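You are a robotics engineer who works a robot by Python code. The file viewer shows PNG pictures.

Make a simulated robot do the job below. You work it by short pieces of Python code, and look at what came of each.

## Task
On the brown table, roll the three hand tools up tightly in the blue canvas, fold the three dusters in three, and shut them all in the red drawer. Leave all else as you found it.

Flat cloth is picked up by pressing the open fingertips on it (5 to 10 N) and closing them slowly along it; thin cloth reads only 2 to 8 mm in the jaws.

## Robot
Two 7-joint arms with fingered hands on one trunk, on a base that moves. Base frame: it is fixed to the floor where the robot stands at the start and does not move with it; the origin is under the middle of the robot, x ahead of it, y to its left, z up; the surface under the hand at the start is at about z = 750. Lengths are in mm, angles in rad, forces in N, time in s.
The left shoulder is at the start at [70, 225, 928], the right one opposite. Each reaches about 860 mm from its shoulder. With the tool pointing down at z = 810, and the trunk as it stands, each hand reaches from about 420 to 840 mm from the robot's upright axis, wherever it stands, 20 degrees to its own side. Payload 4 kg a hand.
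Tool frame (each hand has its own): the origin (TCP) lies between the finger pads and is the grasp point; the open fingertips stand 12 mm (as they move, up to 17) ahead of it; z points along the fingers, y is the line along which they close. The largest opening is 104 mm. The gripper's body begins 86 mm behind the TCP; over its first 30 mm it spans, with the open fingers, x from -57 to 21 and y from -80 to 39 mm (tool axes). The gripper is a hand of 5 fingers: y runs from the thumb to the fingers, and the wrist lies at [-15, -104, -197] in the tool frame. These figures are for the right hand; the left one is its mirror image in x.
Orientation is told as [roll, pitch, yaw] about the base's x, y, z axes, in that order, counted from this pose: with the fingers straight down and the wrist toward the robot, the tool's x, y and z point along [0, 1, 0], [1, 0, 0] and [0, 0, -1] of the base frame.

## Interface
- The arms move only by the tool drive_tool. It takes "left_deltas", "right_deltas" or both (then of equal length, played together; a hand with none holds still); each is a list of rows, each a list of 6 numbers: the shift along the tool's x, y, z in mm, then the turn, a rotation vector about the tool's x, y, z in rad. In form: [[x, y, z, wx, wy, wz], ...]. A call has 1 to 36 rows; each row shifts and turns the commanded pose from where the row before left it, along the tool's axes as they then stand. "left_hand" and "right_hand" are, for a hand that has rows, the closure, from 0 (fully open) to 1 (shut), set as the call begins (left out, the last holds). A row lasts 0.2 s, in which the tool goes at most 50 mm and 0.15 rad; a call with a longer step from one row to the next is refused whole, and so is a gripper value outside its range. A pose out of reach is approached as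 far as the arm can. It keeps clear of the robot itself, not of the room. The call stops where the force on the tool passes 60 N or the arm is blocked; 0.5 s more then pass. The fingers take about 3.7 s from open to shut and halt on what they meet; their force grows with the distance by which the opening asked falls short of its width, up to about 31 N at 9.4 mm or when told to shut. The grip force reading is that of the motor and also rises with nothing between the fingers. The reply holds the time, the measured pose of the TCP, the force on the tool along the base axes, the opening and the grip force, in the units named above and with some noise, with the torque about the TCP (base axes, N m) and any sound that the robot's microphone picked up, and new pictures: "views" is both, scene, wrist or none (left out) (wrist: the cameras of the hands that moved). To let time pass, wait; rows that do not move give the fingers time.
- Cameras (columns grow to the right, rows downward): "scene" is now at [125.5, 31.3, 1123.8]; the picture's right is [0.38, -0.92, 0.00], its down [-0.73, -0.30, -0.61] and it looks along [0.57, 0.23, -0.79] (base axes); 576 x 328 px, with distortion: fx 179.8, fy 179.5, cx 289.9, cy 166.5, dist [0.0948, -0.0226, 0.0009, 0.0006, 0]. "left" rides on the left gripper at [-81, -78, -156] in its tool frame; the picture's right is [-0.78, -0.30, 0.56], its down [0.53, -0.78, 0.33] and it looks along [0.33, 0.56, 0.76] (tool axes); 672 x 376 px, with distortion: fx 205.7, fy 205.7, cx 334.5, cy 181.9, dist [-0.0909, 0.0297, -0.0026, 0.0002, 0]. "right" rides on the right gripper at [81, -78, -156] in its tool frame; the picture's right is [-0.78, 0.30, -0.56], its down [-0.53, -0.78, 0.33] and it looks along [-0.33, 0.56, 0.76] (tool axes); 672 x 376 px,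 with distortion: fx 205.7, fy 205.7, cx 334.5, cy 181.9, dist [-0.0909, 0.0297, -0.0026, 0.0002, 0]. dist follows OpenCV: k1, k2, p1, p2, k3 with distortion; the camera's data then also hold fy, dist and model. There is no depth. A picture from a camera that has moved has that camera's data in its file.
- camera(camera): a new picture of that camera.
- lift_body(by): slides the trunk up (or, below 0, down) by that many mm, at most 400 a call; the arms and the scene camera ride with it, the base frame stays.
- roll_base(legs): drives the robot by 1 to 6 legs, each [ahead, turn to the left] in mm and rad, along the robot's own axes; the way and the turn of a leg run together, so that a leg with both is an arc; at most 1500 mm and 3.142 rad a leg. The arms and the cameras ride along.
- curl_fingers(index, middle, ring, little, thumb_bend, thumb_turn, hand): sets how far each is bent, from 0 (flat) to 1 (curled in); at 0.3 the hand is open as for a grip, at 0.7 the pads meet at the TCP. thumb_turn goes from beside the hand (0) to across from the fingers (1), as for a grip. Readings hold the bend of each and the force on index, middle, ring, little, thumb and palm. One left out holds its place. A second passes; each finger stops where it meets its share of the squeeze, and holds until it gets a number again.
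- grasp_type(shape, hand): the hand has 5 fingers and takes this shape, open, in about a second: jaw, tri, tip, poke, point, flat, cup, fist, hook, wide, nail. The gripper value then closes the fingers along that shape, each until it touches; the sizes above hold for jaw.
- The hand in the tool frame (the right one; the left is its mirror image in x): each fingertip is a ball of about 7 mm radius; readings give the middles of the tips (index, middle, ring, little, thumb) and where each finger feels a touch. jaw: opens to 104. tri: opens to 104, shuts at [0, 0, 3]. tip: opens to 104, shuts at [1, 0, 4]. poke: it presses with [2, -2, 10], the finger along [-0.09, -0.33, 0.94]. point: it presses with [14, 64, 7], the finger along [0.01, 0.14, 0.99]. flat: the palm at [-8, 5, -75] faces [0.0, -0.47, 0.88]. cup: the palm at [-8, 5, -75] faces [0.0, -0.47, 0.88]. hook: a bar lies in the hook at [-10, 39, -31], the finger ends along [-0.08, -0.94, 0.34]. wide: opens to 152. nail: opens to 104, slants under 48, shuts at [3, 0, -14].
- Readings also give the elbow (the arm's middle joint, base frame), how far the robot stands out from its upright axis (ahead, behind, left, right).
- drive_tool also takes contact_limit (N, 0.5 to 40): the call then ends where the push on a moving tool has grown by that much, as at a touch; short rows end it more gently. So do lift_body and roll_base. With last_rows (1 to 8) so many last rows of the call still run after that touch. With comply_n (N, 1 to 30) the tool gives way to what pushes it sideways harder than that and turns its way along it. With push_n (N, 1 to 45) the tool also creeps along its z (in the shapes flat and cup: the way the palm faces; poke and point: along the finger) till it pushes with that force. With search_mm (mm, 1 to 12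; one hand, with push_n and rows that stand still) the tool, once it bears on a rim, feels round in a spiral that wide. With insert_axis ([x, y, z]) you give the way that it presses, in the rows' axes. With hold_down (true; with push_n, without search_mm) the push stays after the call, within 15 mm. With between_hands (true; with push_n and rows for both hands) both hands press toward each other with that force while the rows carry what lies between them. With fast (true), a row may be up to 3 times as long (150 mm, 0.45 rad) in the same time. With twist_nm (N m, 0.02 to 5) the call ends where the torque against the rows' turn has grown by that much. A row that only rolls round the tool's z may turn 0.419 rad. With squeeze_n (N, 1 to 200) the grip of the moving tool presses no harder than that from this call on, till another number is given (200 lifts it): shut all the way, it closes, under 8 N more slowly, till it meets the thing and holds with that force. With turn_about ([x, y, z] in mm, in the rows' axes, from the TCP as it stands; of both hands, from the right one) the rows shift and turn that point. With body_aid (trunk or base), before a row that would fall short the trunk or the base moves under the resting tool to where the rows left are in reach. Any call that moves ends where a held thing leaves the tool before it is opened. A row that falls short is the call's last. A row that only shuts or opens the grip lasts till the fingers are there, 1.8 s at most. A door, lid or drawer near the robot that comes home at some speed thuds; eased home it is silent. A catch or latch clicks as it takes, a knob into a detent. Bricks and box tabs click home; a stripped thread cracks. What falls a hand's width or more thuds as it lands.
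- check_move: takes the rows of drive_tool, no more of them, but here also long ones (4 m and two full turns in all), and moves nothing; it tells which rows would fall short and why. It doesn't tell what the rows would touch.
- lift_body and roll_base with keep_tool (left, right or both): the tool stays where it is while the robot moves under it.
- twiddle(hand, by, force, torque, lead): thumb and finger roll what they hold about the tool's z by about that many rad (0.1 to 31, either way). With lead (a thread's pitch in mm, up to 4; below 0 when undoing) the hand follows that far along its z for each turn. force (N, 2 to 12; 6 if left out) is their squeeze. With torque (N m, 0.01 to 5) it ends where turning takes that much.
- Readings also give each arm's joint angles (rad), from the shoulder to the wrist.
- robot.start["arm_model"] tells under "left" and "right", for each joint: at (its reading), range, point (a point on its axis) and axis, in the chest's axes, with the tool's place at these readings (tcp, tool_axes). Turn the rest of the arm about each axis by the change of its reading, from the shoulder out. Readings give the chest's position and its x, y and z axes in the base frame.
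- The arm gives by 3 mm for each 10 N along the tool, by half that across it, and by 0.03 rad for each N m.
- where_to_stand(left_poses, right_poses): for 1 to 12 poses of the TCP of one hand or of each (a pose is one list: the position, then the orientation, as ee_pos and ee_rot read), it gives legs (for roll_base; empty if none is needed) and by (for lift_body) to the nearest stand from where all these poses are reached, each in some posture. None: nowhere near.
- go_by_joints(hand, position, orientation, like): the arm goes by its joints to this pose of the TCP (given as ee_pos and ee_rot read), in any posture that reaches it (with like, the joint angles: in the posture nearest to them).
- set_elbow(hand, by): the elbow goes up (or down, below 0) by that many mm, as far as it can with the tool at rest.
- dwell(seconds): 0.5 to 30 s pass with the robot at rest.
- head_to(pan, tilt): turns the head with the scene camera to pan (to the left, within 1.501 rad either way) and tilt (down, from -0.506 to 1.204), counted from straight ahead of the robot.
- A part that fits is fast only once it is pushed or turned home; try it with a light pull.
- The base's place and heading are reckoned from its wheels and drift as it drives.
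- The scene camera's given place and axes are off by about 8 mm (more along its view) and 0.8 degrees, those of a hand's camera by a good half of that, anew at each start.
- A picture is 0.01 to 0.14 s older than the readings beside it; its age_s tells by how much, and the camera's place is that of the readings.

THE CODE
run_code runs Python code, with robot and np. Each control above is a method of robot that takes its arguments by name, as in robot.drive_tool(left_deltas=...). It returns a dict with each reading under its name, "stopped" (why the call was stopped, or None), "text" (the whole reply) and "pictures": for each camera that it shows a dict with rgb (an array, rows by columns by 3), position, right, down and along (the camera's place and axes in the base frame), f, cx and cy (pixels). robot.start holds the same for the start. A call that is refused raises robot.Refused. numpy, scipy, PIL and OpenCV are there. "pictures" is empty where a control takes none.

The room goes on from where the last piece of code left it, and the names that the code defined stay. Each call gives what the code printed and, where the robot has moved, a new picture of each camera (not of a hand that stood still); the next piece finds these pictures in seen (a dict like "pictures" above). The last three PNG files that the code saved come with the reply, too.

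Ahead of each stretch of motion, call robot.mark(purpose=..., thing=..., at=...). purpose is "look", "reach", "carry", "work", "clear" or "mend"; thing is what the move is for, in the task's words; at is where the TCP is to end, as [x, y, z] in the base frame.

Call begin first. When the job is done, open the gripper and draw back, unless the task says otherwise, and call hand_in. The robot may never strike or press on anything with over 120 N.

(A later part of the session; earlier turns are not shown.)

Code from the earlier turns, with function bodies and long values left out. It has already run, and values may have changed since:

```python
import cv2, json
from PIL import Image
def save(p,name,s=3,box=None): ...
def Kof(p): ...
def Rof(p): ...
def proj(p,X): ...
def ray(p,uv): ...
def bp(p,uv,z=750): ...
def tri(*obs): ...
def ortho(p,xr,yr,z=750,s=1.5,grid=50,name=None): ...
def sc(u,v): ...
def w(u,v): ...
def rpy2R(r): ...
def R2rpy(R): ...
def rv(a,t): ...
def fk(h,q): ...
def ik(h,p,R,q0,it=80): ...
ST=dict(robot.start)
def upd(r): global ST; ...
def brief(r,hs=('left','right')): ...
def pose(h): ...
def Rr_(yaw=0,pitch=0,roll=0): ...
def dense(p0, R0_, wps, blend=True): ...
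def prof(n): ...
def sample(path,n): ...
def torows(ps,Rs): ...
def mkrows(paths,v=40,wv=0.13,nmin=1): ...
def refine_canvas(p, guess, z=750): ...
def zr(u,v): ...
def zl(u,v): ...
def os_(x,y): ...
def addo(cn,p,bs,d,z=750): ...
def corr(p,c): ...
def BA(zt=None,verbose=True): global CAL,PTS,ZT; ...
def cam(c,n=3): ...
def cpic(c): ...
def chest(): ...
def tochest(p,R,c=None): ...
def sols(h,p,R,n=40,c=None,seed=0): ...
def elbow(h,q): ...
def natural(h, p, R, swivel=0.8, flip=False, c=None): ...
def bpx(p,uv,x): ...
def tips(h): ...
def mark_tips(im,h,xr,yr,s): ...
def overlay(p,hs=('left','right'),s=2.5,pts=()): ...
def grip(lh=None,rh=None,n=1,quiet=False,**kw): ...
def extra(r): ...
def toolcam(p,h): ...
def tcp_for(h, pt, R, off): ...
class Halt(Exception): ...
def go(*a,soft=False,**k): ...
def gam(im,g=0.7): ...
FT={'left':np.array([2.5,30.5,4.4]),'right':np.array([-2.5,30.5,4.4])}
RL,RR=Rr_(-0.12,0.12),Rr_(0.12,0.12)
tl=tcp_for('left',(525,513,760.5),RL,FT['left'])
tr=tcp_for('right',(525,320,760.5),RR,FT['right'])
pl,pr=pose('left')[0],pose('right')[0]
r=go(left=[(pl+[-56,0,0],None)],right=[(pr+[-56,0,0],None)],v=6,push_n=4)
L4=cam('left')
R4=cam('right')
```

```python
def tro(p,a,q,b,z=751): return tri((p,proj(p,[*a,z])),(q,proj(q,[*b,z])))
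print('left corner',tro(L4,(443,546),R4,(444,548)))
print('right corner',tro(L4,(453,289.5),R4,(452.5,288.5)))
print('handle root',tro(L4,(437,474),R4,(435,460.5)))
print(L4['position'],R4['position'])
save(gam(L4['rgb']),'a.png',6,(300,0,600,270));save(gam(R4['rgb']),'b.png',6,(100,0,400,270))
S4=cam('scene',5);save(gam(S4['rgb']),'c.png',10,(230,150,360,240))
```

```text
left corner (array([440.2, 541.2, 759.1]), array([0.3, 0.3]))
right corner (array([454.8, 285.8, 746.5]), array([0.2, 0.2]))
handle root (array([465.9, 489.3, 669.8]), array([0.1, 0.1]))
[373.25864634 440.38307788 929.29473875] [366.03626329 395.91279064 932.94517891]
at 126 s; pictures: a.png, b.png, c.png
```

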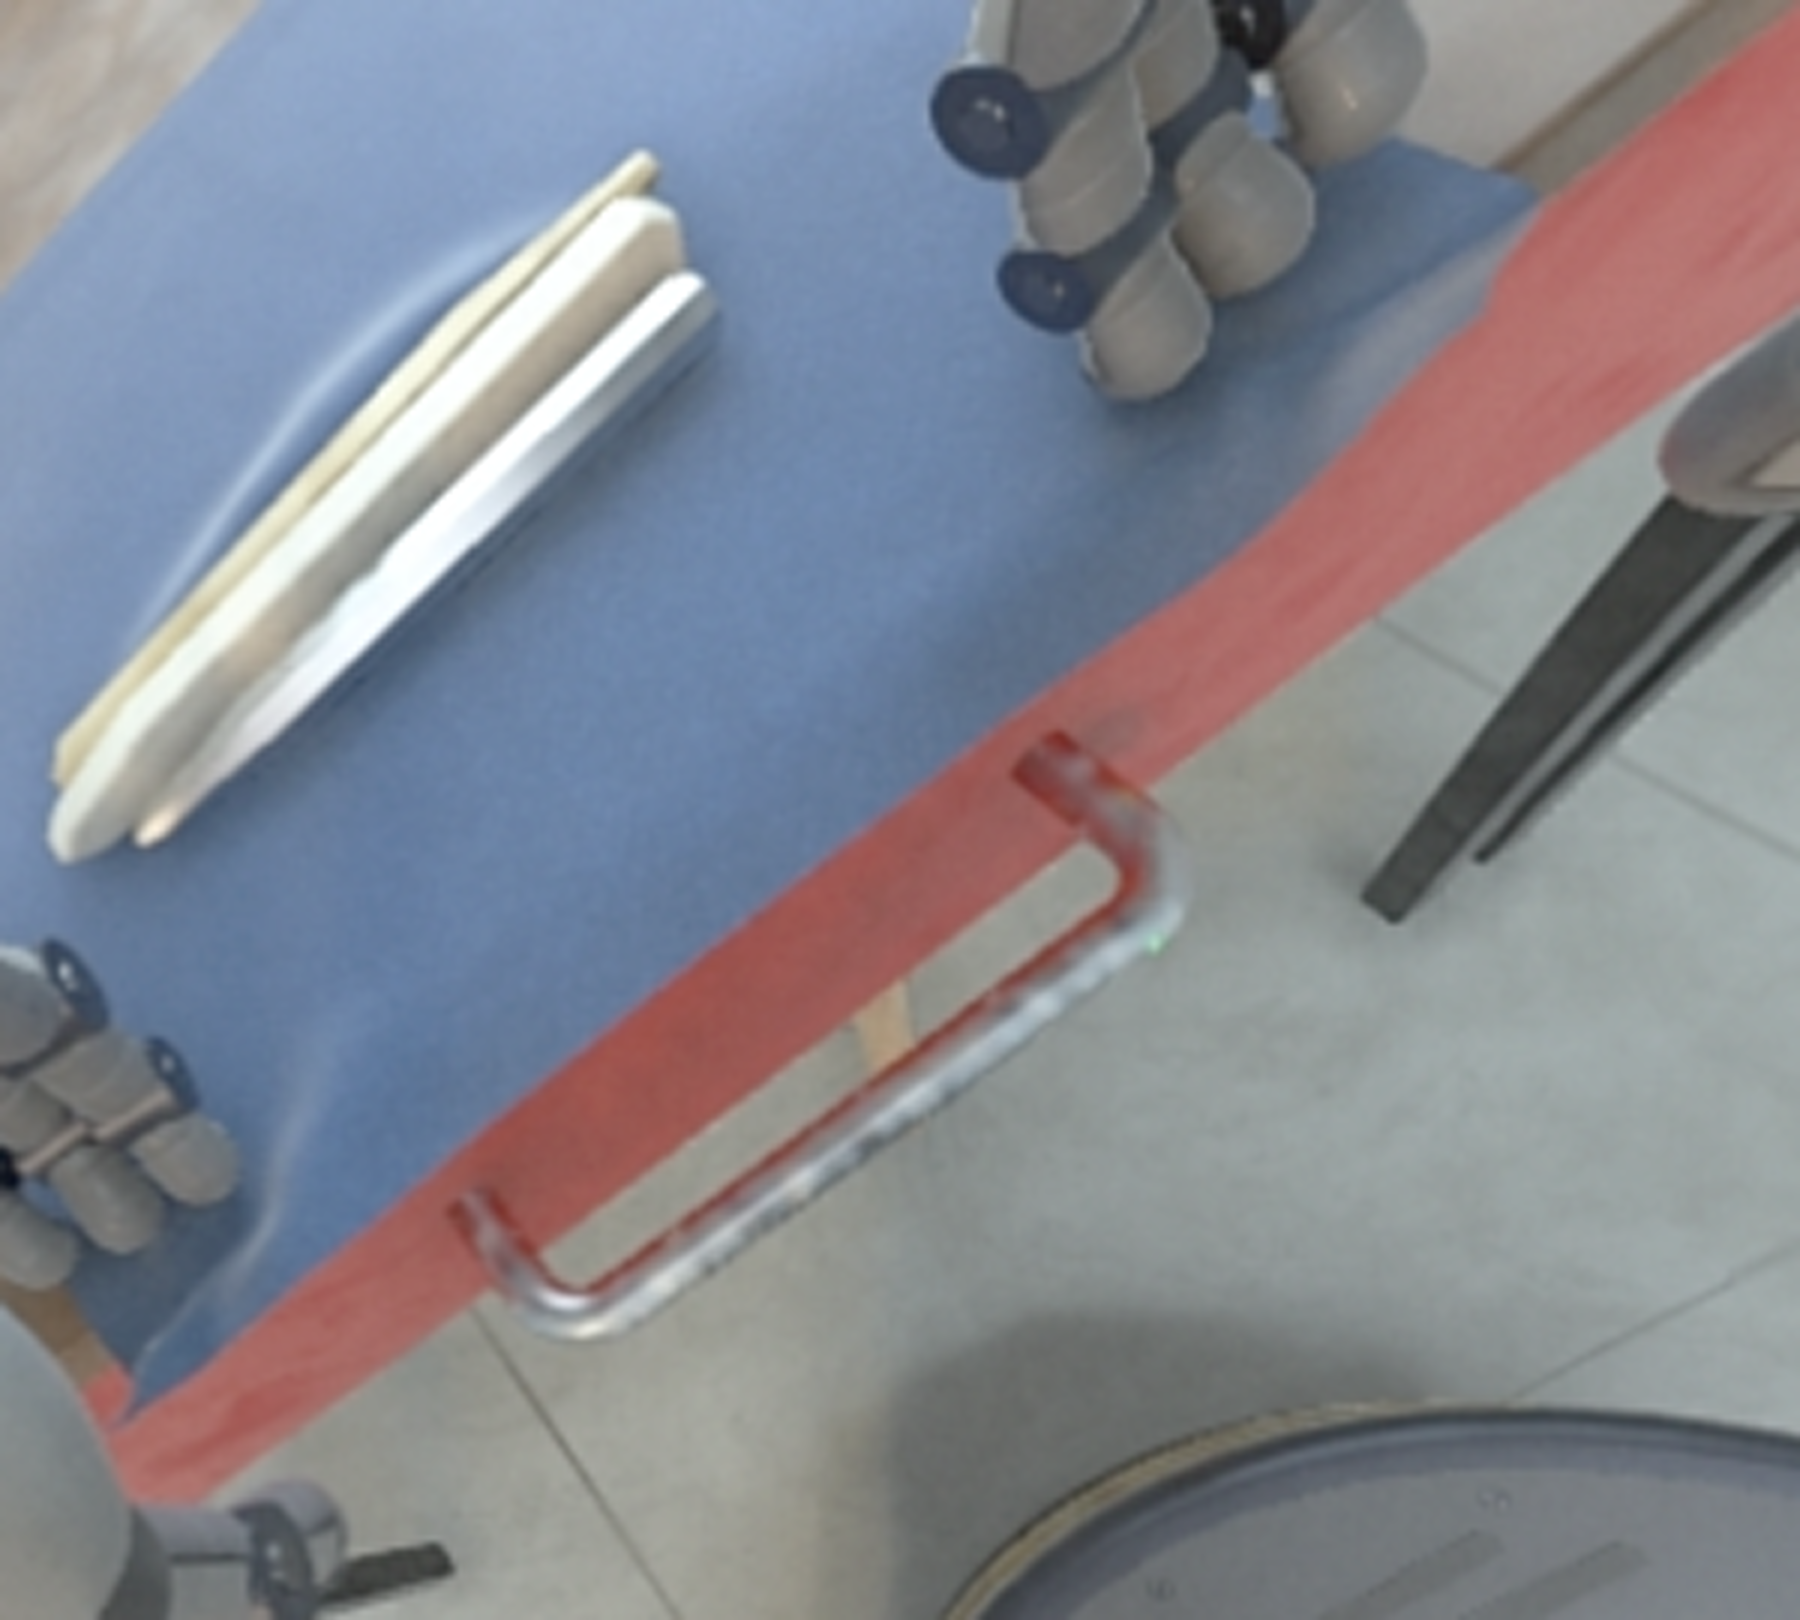

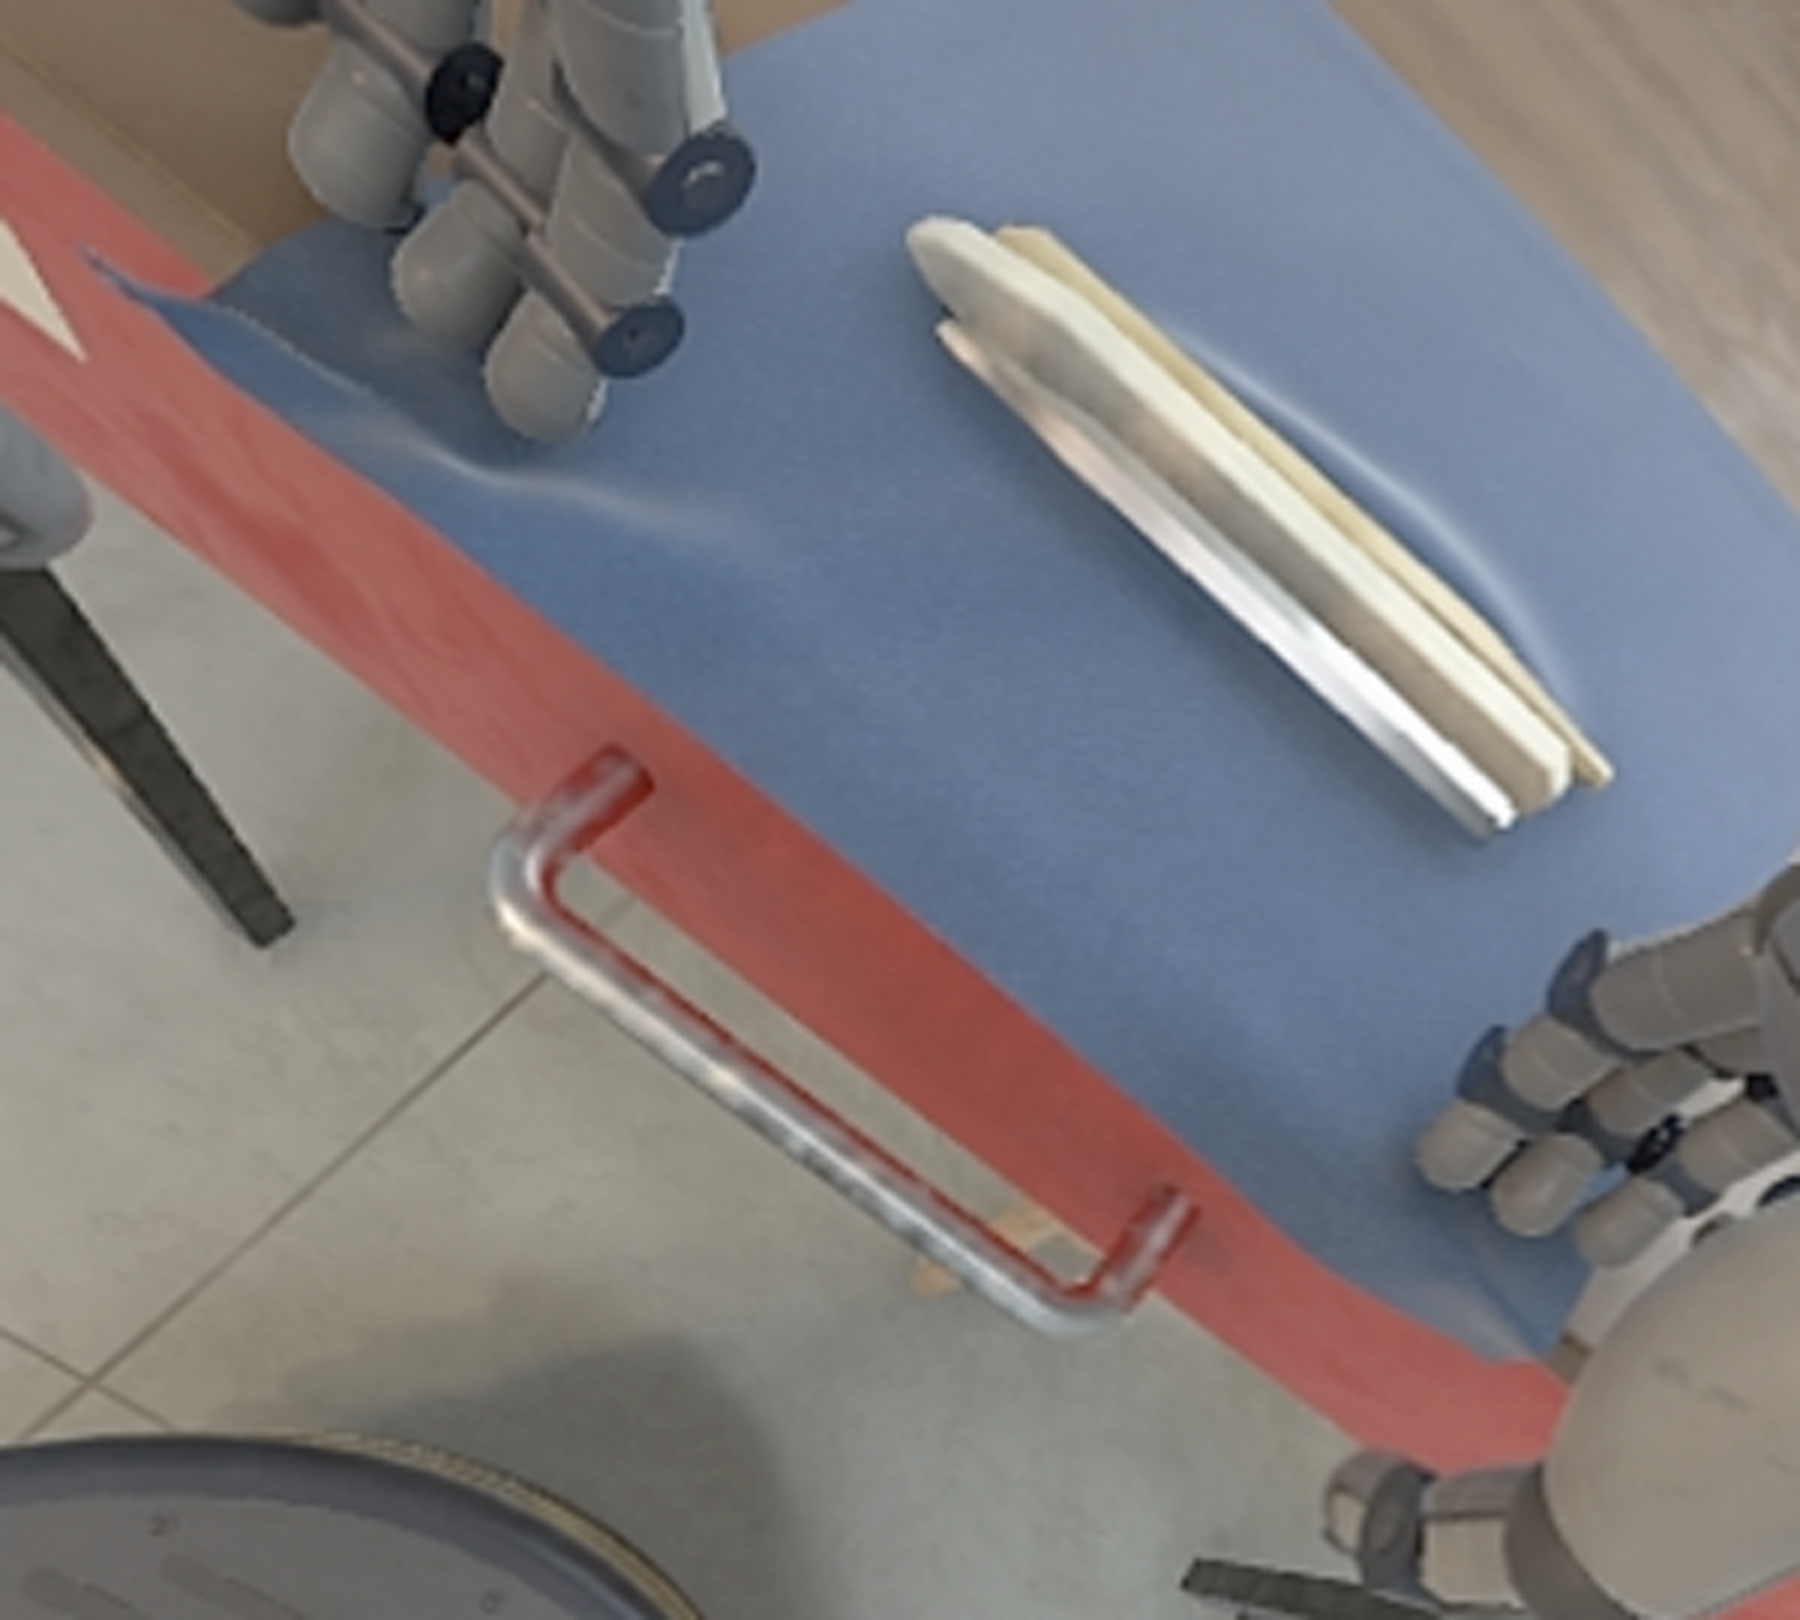

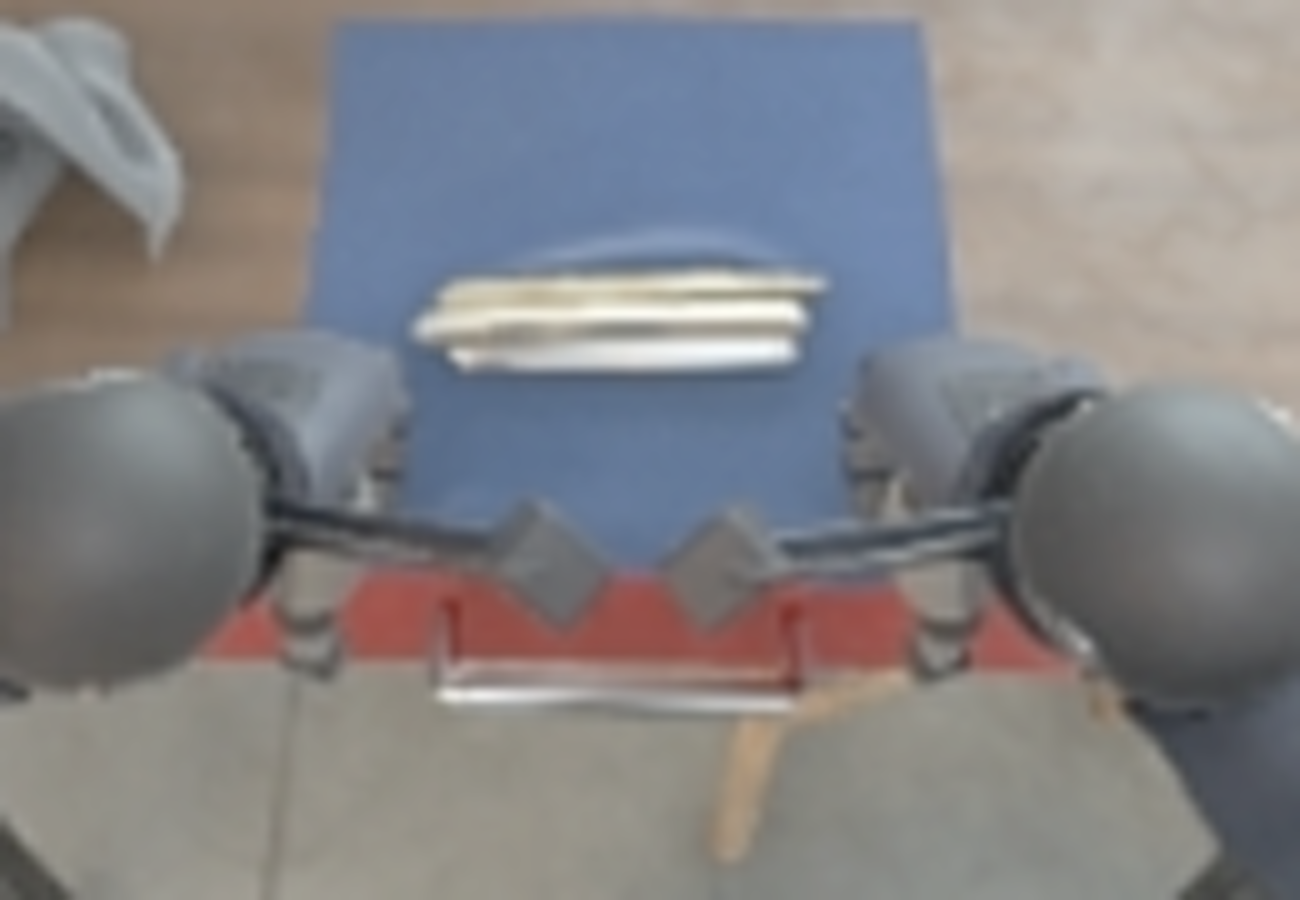

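```python
robot.mark(purpose='reach',thing='blue canvas',at=[455,319,747])
def ft(h,d): return np.array([2.5 if h=='left' else -2.5,d/2,4.4])
def arc(h,F0,F1,p0,p1,d0,d1,yaw,n=6):
    out=[]
    for t in np.linspace(0,1,n+1)[1:]:
        R=Rr_(yaw,p0+(p1-p0)*t);out.append((tcp_for(h,np.array(F0)+(np.array(F1)-np.array(F0))*t,R,ft(h,d0+(d1-d0)*t)),R))
    return out
r=go(left=[(pose('left')[0]+[-3,0,0],None)],right=[(pose('right')[0]+[-3,0,0],None)],v=3,quiet=True)
Lw=arc('left',(466,513.5,762),(465,513.5,762),0.12,-0.87,61,61,-0.12);Rw=arc('right',(466,320,762),(465,320,762),0.12,-0.87,61,61,0.12)
c=go(left=Lw,right=Rw,check=True)
r=go(left=Lw,right=Rw,wv=0.12)
Lw=arc('left',(465,513.5,762),(464.5,513.5,761.5),-0.87,-0.87,61,31,-0.12);Rw=arc('right',(465,320,762),(464.5,320,761.5),-0.87,-0.87,61,31,0.12)
r=go(left=Lw,right=Rw,lh=0.845,rh=0.845,nmin=4,hold=2)
print(tips('left').round(1)[[0,1,4]],tips('right').round(1)[[0,1,4]])
L4=cam('left');R4=cam('right')
save(gam(L4['rgb']),'a.png',5,(300,0,620,280));save(gam(R4['rgb']),'b.png',5,(60,0,380,280))
```

```text
10 rows: every row is in reach
left fingertips at the last pose, as now bent (base frame): [[464.0, 504.0, 761.0], [466.0, 522.0, 761.0], [465.0, 538.0, 764.0], [459.0, 554.0, 773.0], [424.0, 516.0, 715.0]]
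right fingertips at the last pose, as now bent (base frame): [[463.0, 328.0, 761.0], [465.0, 311.0, 760.0], [464.0, 295.0, 763.0], [458.0, 278.0, 773.0], [424.0, 317.0, 714.0]]
t=129.0 stop=None
  left p=[441.4, 513.8, 739.5] rot=[0.003, -0.866, -0.131] F=[1.6, 0.0, 0.4] w=47.1 g=0.0 ff=[0.0, 0.0, 0.0, 0.0, 0.1, 0.0]
  right p=[441.6, 319.3, 739.6] rot=[-0.007, -0.866, 0.12] F=[-3.7, -1.0, -0.2] w=46.5 g=0.1 ff=[0.1, 0.0, 0.1, 0.0, 0.0, 0.1]
t=130.8 stop=stopped in row 6 (left hand): the held thing left the tool; the commanded pose is now the measured one
  left p=[451.1, 512.2, 753.1] rot=[0.003, -0.866, -0.122] F=[0.4, 0.0, 0.0] w=14.3 g=0.1 ff=[0.1, 0.0, 0.0, 0.0, 0.0, 0.1]
  right p=[450.6, 321.4, 752.0] rot=[0.007, -0.866, 0.117] F=[-2.1, -1.1, 0.0] w=17.7 g=0.0 ff=[0.0, 0.0, 0.0, 0.0, 0.1, 0.0]
   >> left_mean force: [0.44, -0.05, 0.12]
   >> right_mean force: [-2.05, -1.2, -0.09]
Traceback (most recent call last):
  File "code38", line 14, in <module>
    r=go(left=Lw,right=Rw,lh=0.845,rh=0.845,nmin=4,hold=2)
  File "code25", line 8, in go
    raise Halt(str(r['stopped']))
Halt: stopped in row 6 (left hand): the held thing left the tool; the commanded pose is now the measured one
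at 131 s; pictures: scene, right, left
```

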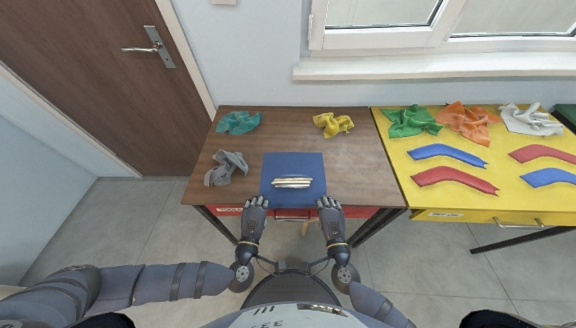

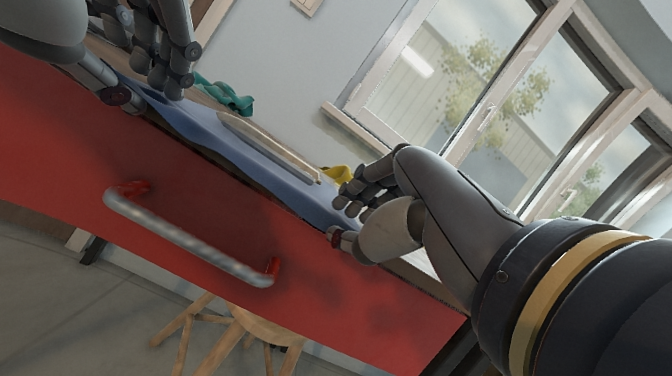

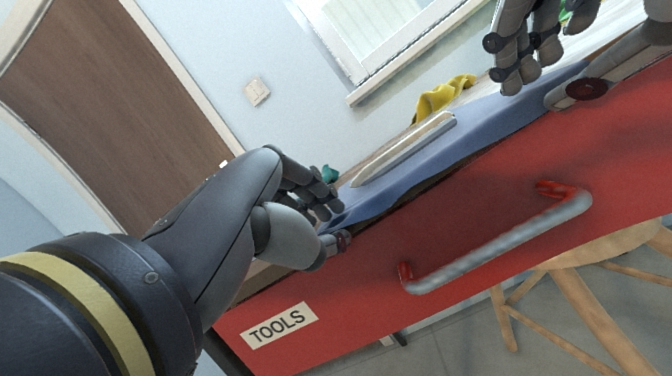

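```python
print(tips('left').round(1)[[0,1,4]],tips('right').round(1)[[0,1,4]])
L4=cam('left',5);R4=cam('right',5)
a=cv2.resize(gam(L4['rgb'],.55)[40:150,480:640],None,fx=7,fy=7,interpolation=cv2.INTER_CUBIC)
b=cv2.resize(gam(R4['rgb'],.55)[170:280,270:430],None,fx=7,fy=7,interpolation=cv2.INTER_CUBIC)
Image.fromarray(np.vstack([a,b])).save('a.png')
a=cv2.resize(gam(R4['rgb'],.55)[40:150,70:230],None,fx=7,fy=7,interpolation=cv2.INTER_CUBIC)
b=cv2.resize(gam(L4['rgb'],.55)[170:280,270:430],None,fx=7,fy=7,interpolation=cv2.INTER_CUBIC)
Image.fromarray(np.vstack([a,b])).save('b.png')
```

```text
[[462.7 504.5 761.8]
 [464.8 521.3 761.2]
 [443.7 513.9 739.9]] [[463.2 328.6 761.1]
 [463.7 311.9 761.8]
 [442.5 319.6 739.3]]
at 131 s; pictures: a.png, b.png
```

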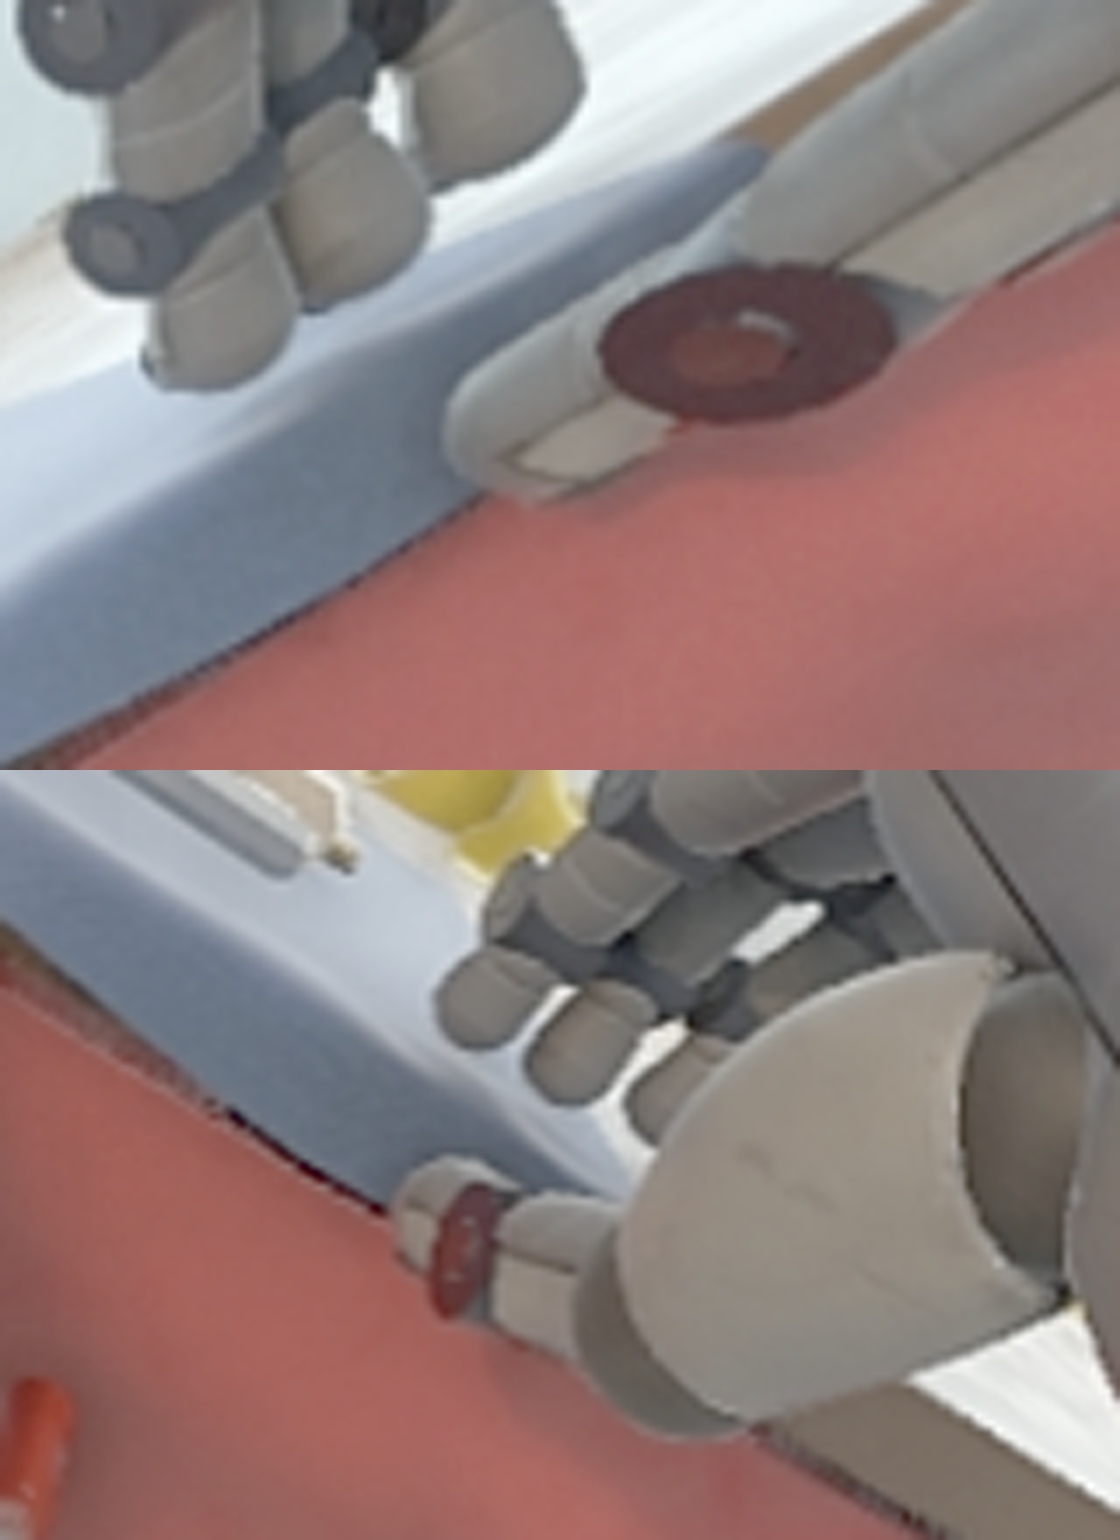

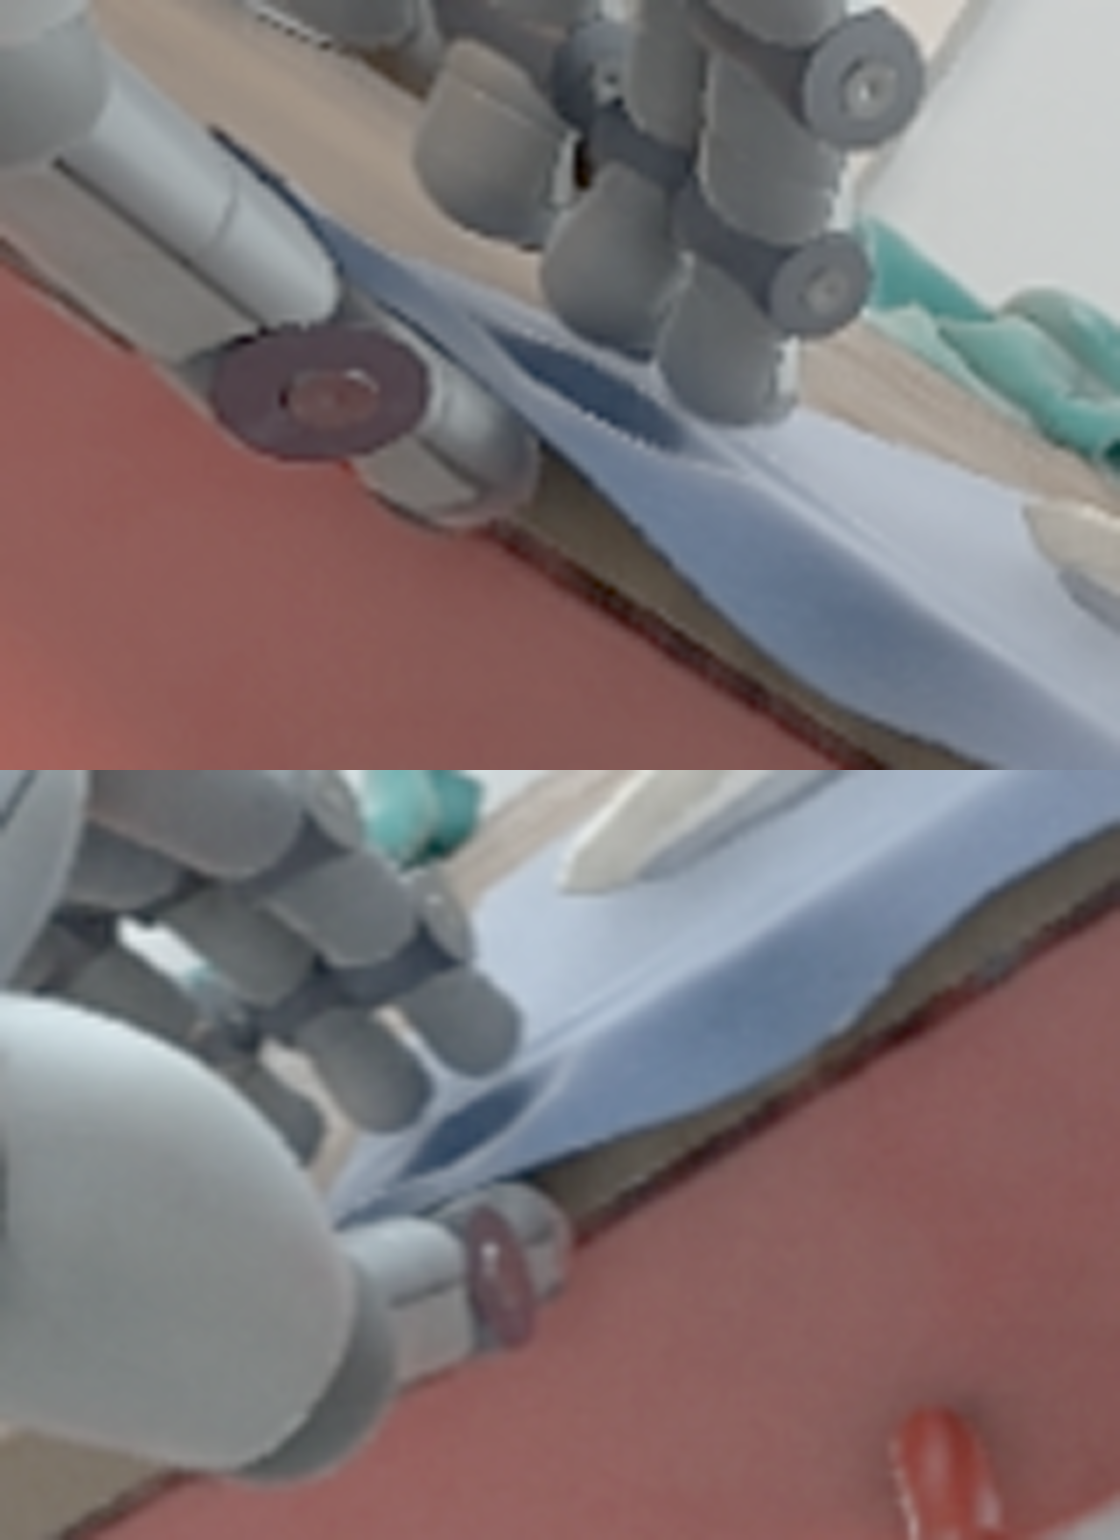

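```python
def frontview(p,x,yr,zr_,s=5,grid=10):
    zs=np.arange(zr_[1],zr_[0],-1/s);ys=np.arange(yr[1],yr[0],-1/s)
    Z,Y=np.meshgrid(zs,ys,indexing='ij')
    uv=np.nan_to_num(proj(p,np.stack([np.full_like(Z,x),Y,Z],-1)),nan=-10).astype(np.float32)
    im=np.ascontiguousarray(cv2.remap(gam(p['rgb'],.6),uv[...,0],uv[...,1],cv2.INTER_CUBIC));ov=im.copy()
    for z in range(int(np.ceil(zr_[0]/grid)*grid),int(zr_[1])+1,grid):
        r_=int((zr_[1]-z)*s);cv2.line(ov,(0,r_),(im.shape[1],r_),(255,255,255),1)
    for y in range(int(np.ceil(yr[0]/grid/2)*grid*2),int(yr[1])+1,grid*2):
        c=int((yr[1]-y)*s);cv2.line(ov,(c,0),(c,im.shape[0]),(255,255,255),1)
    im=cv2.addWeighted(im,.75,ov,.25,0)
    for z in range(int(np.ceil(zr_[0]/grid)*grid),int(zr_[1])+1,grid): cv2.putText(im,str(z),(2,int((zr_[1]-z)*s)-2),0,.45,(255,255,0),1,cv2.LINE_AA)
    for y in range(int(np.ceil(yr[0]/grid/2)*grid*2),int(yr[1])+1,grid*2): cv2.putText(im,str(y),(int((yr[1]-y)*s)+2,12),0,.45,(255,255,0),1,cv2.LINE_AA)
    return im
print(L4['position'],R4['position'])
Image.fromarray(np.vstack([frontview(L4,452,(260,570),(700,785)),frontview(R4,452,(260,570),(700,785))])).save('a.png')
S4=cam('scene',6);print(S4['position']);ortho(S4,(400,560),(260,570),z=736,s=5,grid=10,name='b.png');
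```

```text
[275.88895462 450.78479648 797.5461733 ] [266.76044712 385.28299487 793.20547854]
[ 186.55559229  420.79657128 1364.54219977]
at 131 s; pictures: a.png, b.png
```

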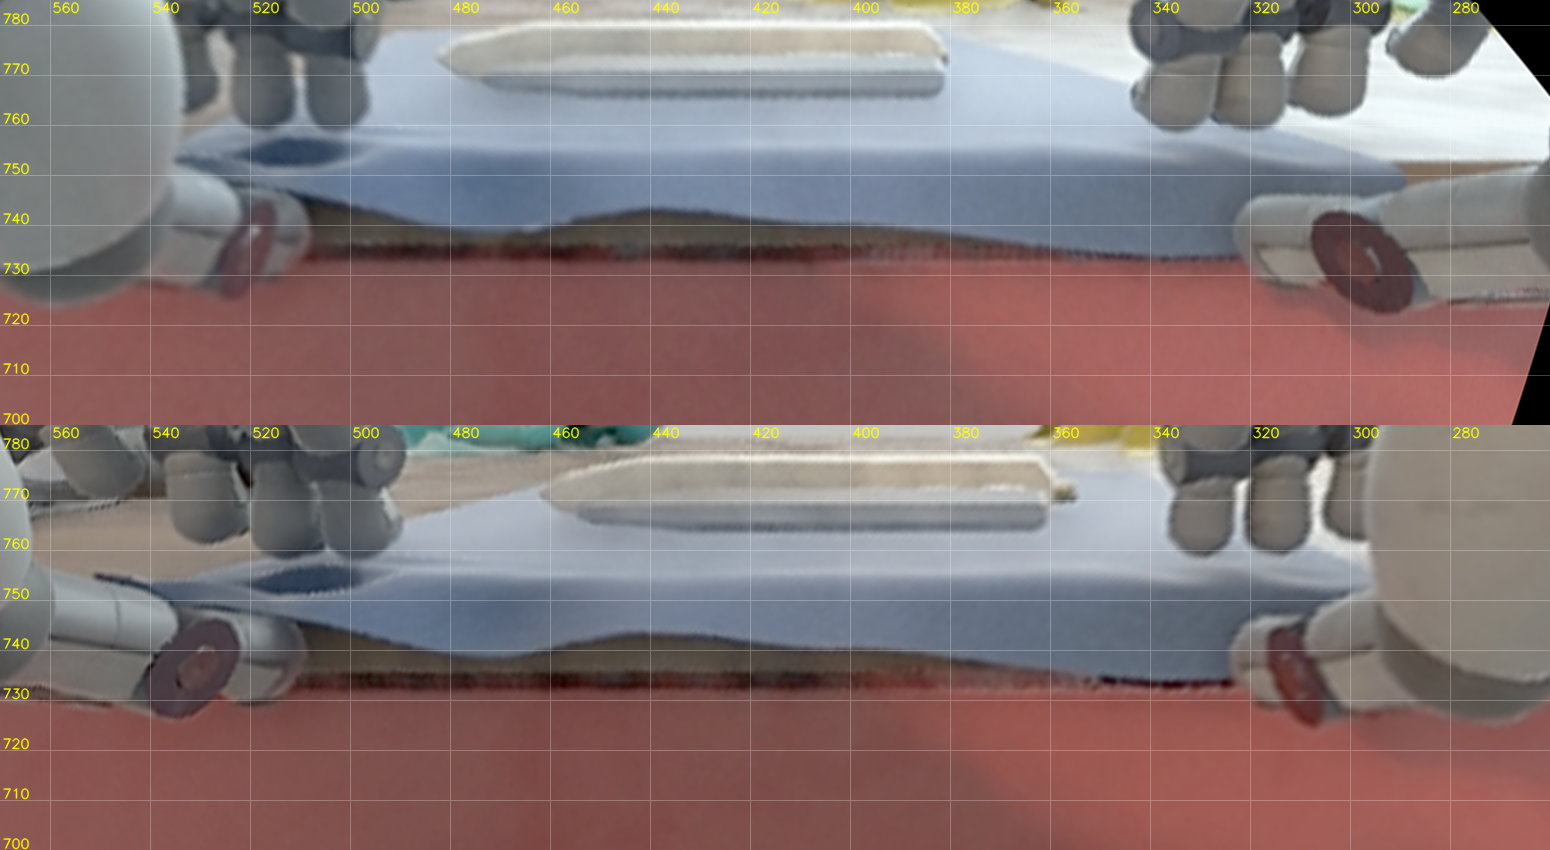

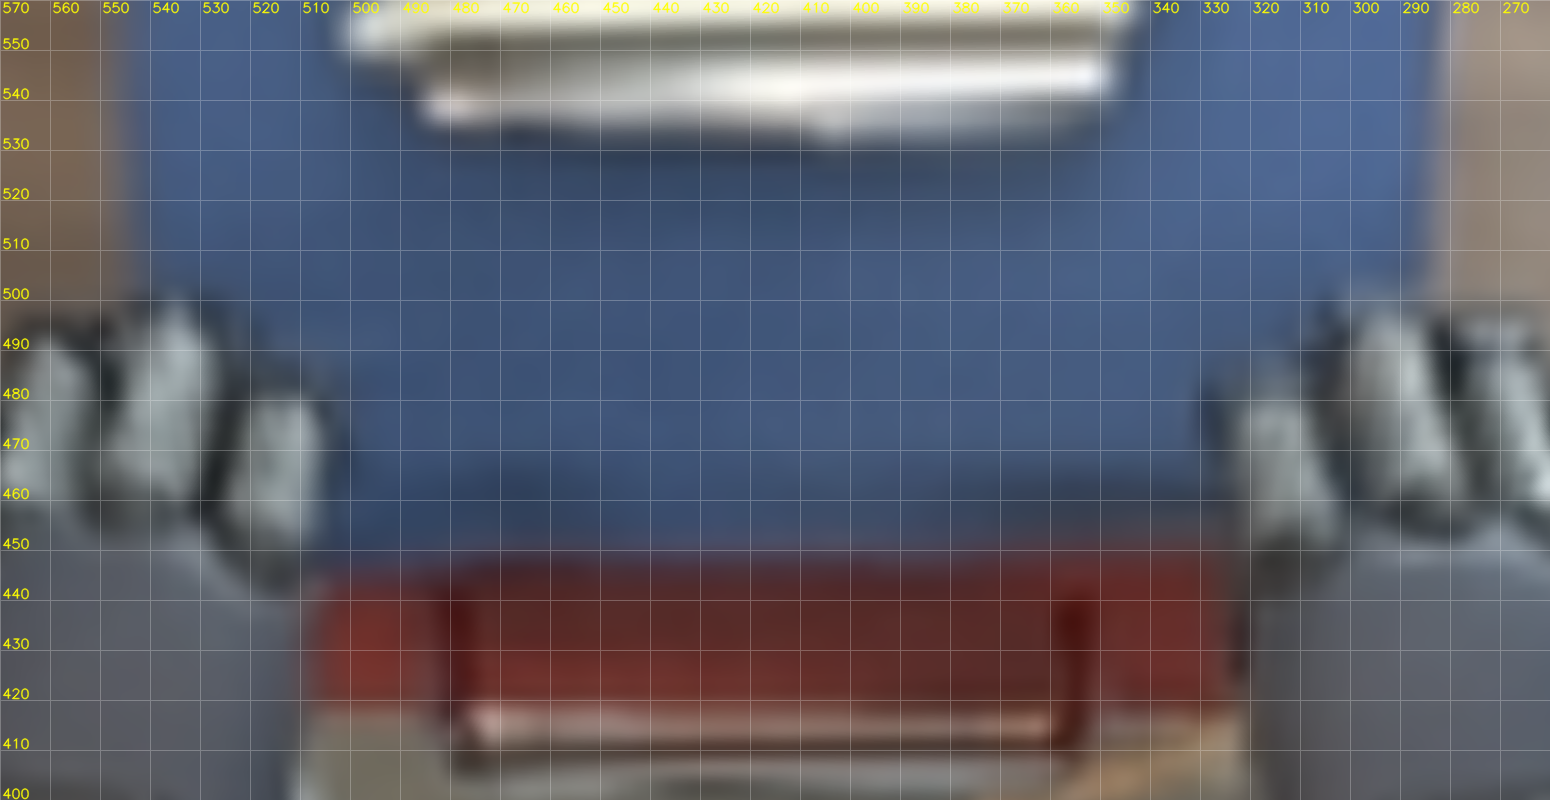

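```python
def th(d): return np.array([0,-d/2,3.0])
RR=Rr_(0.12,-0.87);RL=Rr_(-0.12,-0.87)
r=go(right=[(tcp_for('right',(439,321,722),RR,th(57)),RR)],rh=0.6,nmin=3,hold=3,quiet=True,soft=True)
print(tips('right').round(1)[[0,1,4]])
Rw=[(tcp_for('right',p,RR,th(57)),RR) for p in[(455,323,721.5),(454.5,323,726),(451.5,323,733),(451,323,742),(451,323,750)]]
r=go(right=Rw,left=[(tcp_for('left',(450.5,514,742),RL,th(29)),RL),(tcp_for('left',(451,514,750),RL,th(29)),RL)],v=4,contact_limit=8)
print(tips('left').round(1)[[0,1,4]],tips('right').round(1)[[0,1,4]])
L4=cam('left',4);R4=cam('right',4)
Image.fromarray(np.vstack([frontview(L4,452,(260,570),(710,795)),frontview(R4,452,(260,570),(710,795))])).save('a.png')
```

```text
[[475.3 331.7 764.4]
 [476.7 315.6 764.8]
 [437.8 321.6 722.9]]
t=136.2 stop=None
  left p=[457.9, 513.6, 762.6] rot=[0.003, -0.866, -0.122] F=[1.3, 0.5, 0.0] w=14.3 g=0.0 ff=[0.1, 0.0, 0.0, 0.1, 0.1, 0.0]
  right p=[466.5, 324.9, 774.0] rot=[-0.007, -0.873, 0.129] F=[-1.8, -1.1, 0.5] w=42.5 g=0.1 ff=[0.1, 0.0, 0.0, 0.1, 0.4, 0.0]
   >> right_touch: [-, -, -, -, [-0.8, -24.5, 8.7]]
[[469.5 505.9 771.3]
 [471.6 522.7 770.7]
 [449.6 514.1 748.9]] [[487.  333.4 792.5]
 [488.4 317.3 793. ]
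 [450.8 323.5 750.5]]
at 136 s; pictures: scene, right, left, a.png
```

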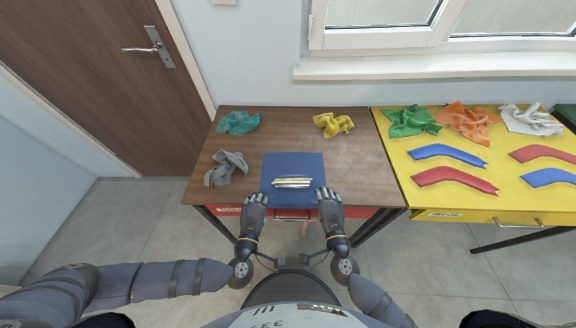

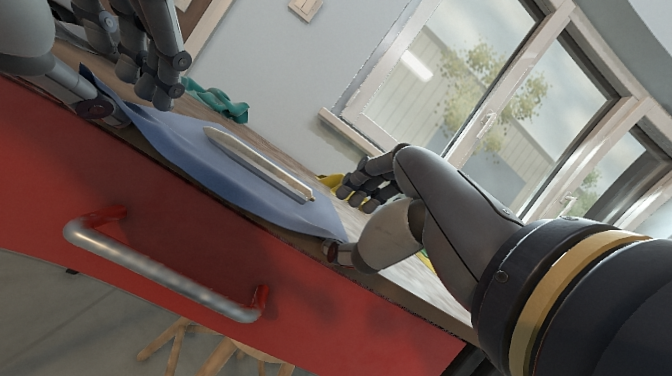

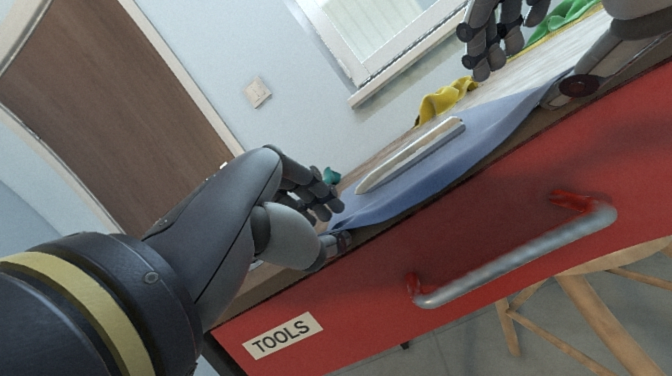

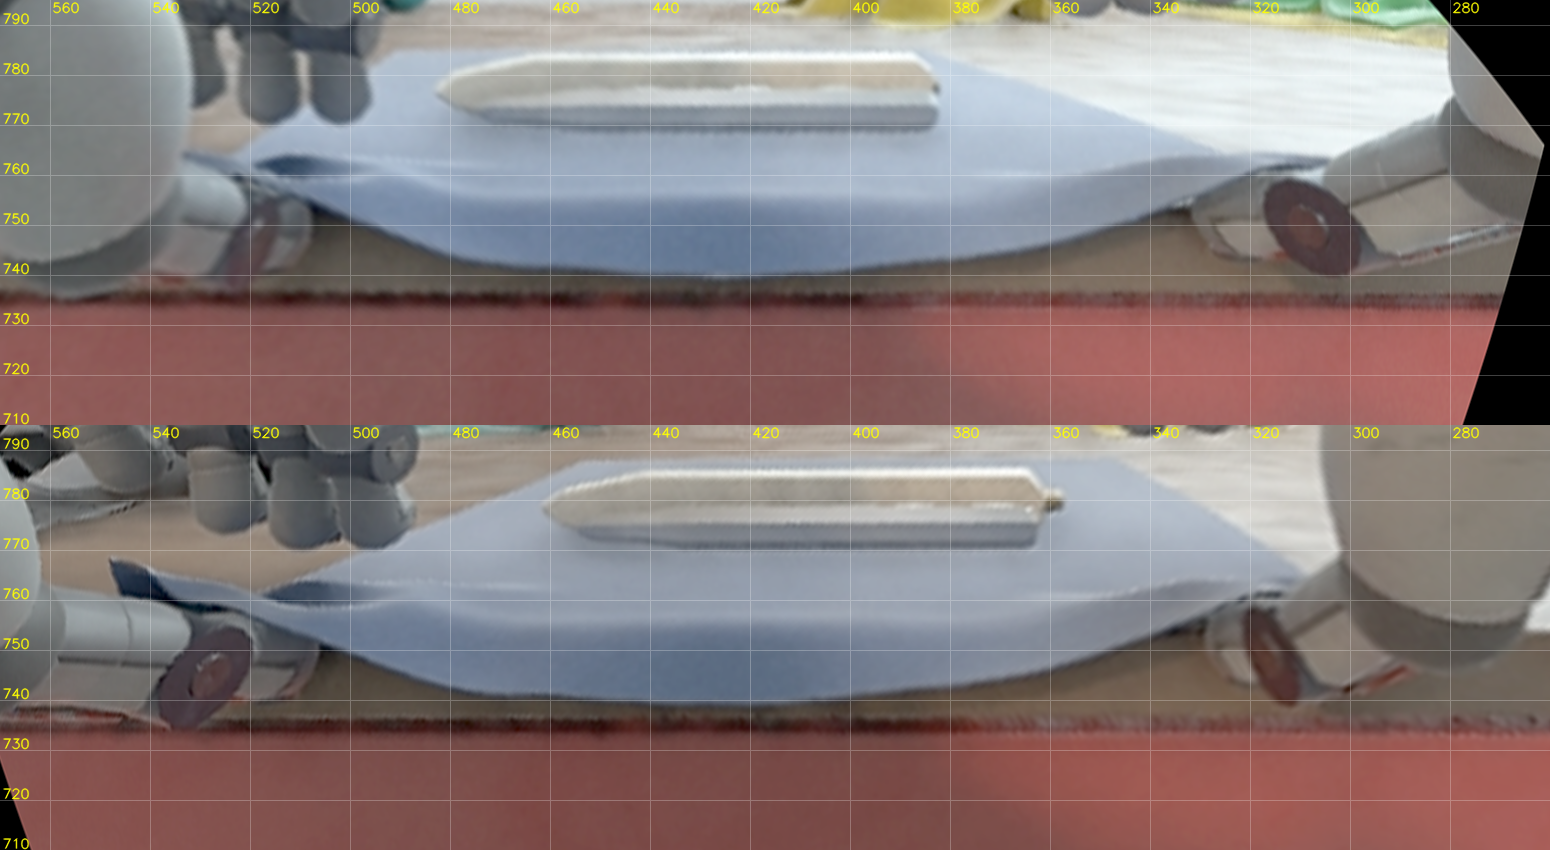

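```python
robot.mark(purpose='work',thing='blue canvas',at=[560,320,790])
pl,Rl=pose('left');pr,Rr=pose('right')
r=go(left=[(pl-Rl[:,1]*2,None)],right=[(pr-Rr[:,1]*15,None)],nmin=7,hold=4,lh=1,rh=1,squeeze_n=15,soft=True)
print(tips('left').round(1)[[0,1,4]],tips('right').round(1)[[0,1,4]])
r=go(left=[((470,513,785),Rr_(-0.12,-0.6))],right=[((470,322,785),Rr_(0.12,-0.6))],v=8,wv=0.08,soft=True)
L4=cam('left',4);R4=cam('right',4)
save(gam(L4['rgb']),'a.png',4,(260,0,640,300));save(gam(R4['rgb']),'b.png',4,(40,0,420,300))
```

```text
t=138.9 stop=None
  left p=[456.2, 513.8, 761.5] rot=[0.003, -0.866, -0.122] F=[0.8, -0.1, 0.5] w=0.0 g=14.9 ff=[0.0, 0.0, 0.0, 0.0, 0.3, 0.0]
  right p=[457.9, 323.8, 762.4] rot=[-0.007, -0.874, 0.129] F=[-3.8, -1.1, 0.2] w=0.3 g=14.0 ff=[0.0, 0.0, 0.1, 0.0, 1.4, 0.0]
   >> left_mean force: [0.73, -0.06, 0.5]
   >> left_touch: [-, -, -, -, [2.8, -6.4, 8.8]]
   >> right_mean force: [-2.41, -0.7, 0.48]
   >> right_touch: [-, -, -, -, [-2.9, -10.8, 8.9]]
[[460.  507.1 760.9]
 [459.9 523.8 759.7]
 [451.7 515.1 753.3]] [[458.5 330.3 760.4]
 [460.7 312.7 761. ]
 [451.3 323.1 753.2]]
t=140.6 stop=None
  left p=[470.2, 511.9, 785.0] rot=[-0.005, -0.604, -0.115] F=[0.8, 0.0, -0.4] w=0.0 g=15.2 ff=[0.0, 0.1, 0.0, 0.0, 0.0, 0.0]
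  right p=[469.6, 321.0, 785.1] rot=[0.005, -0.597, 0.112] F=[-2.1, -1.7, 0.0] w=0.0 g=6.8 ff=[0.0, 0.0, 0.1, 0.1, 0.1, 0.0]
at 141 s; pictures: scene, right, left, a.png, b.png
```

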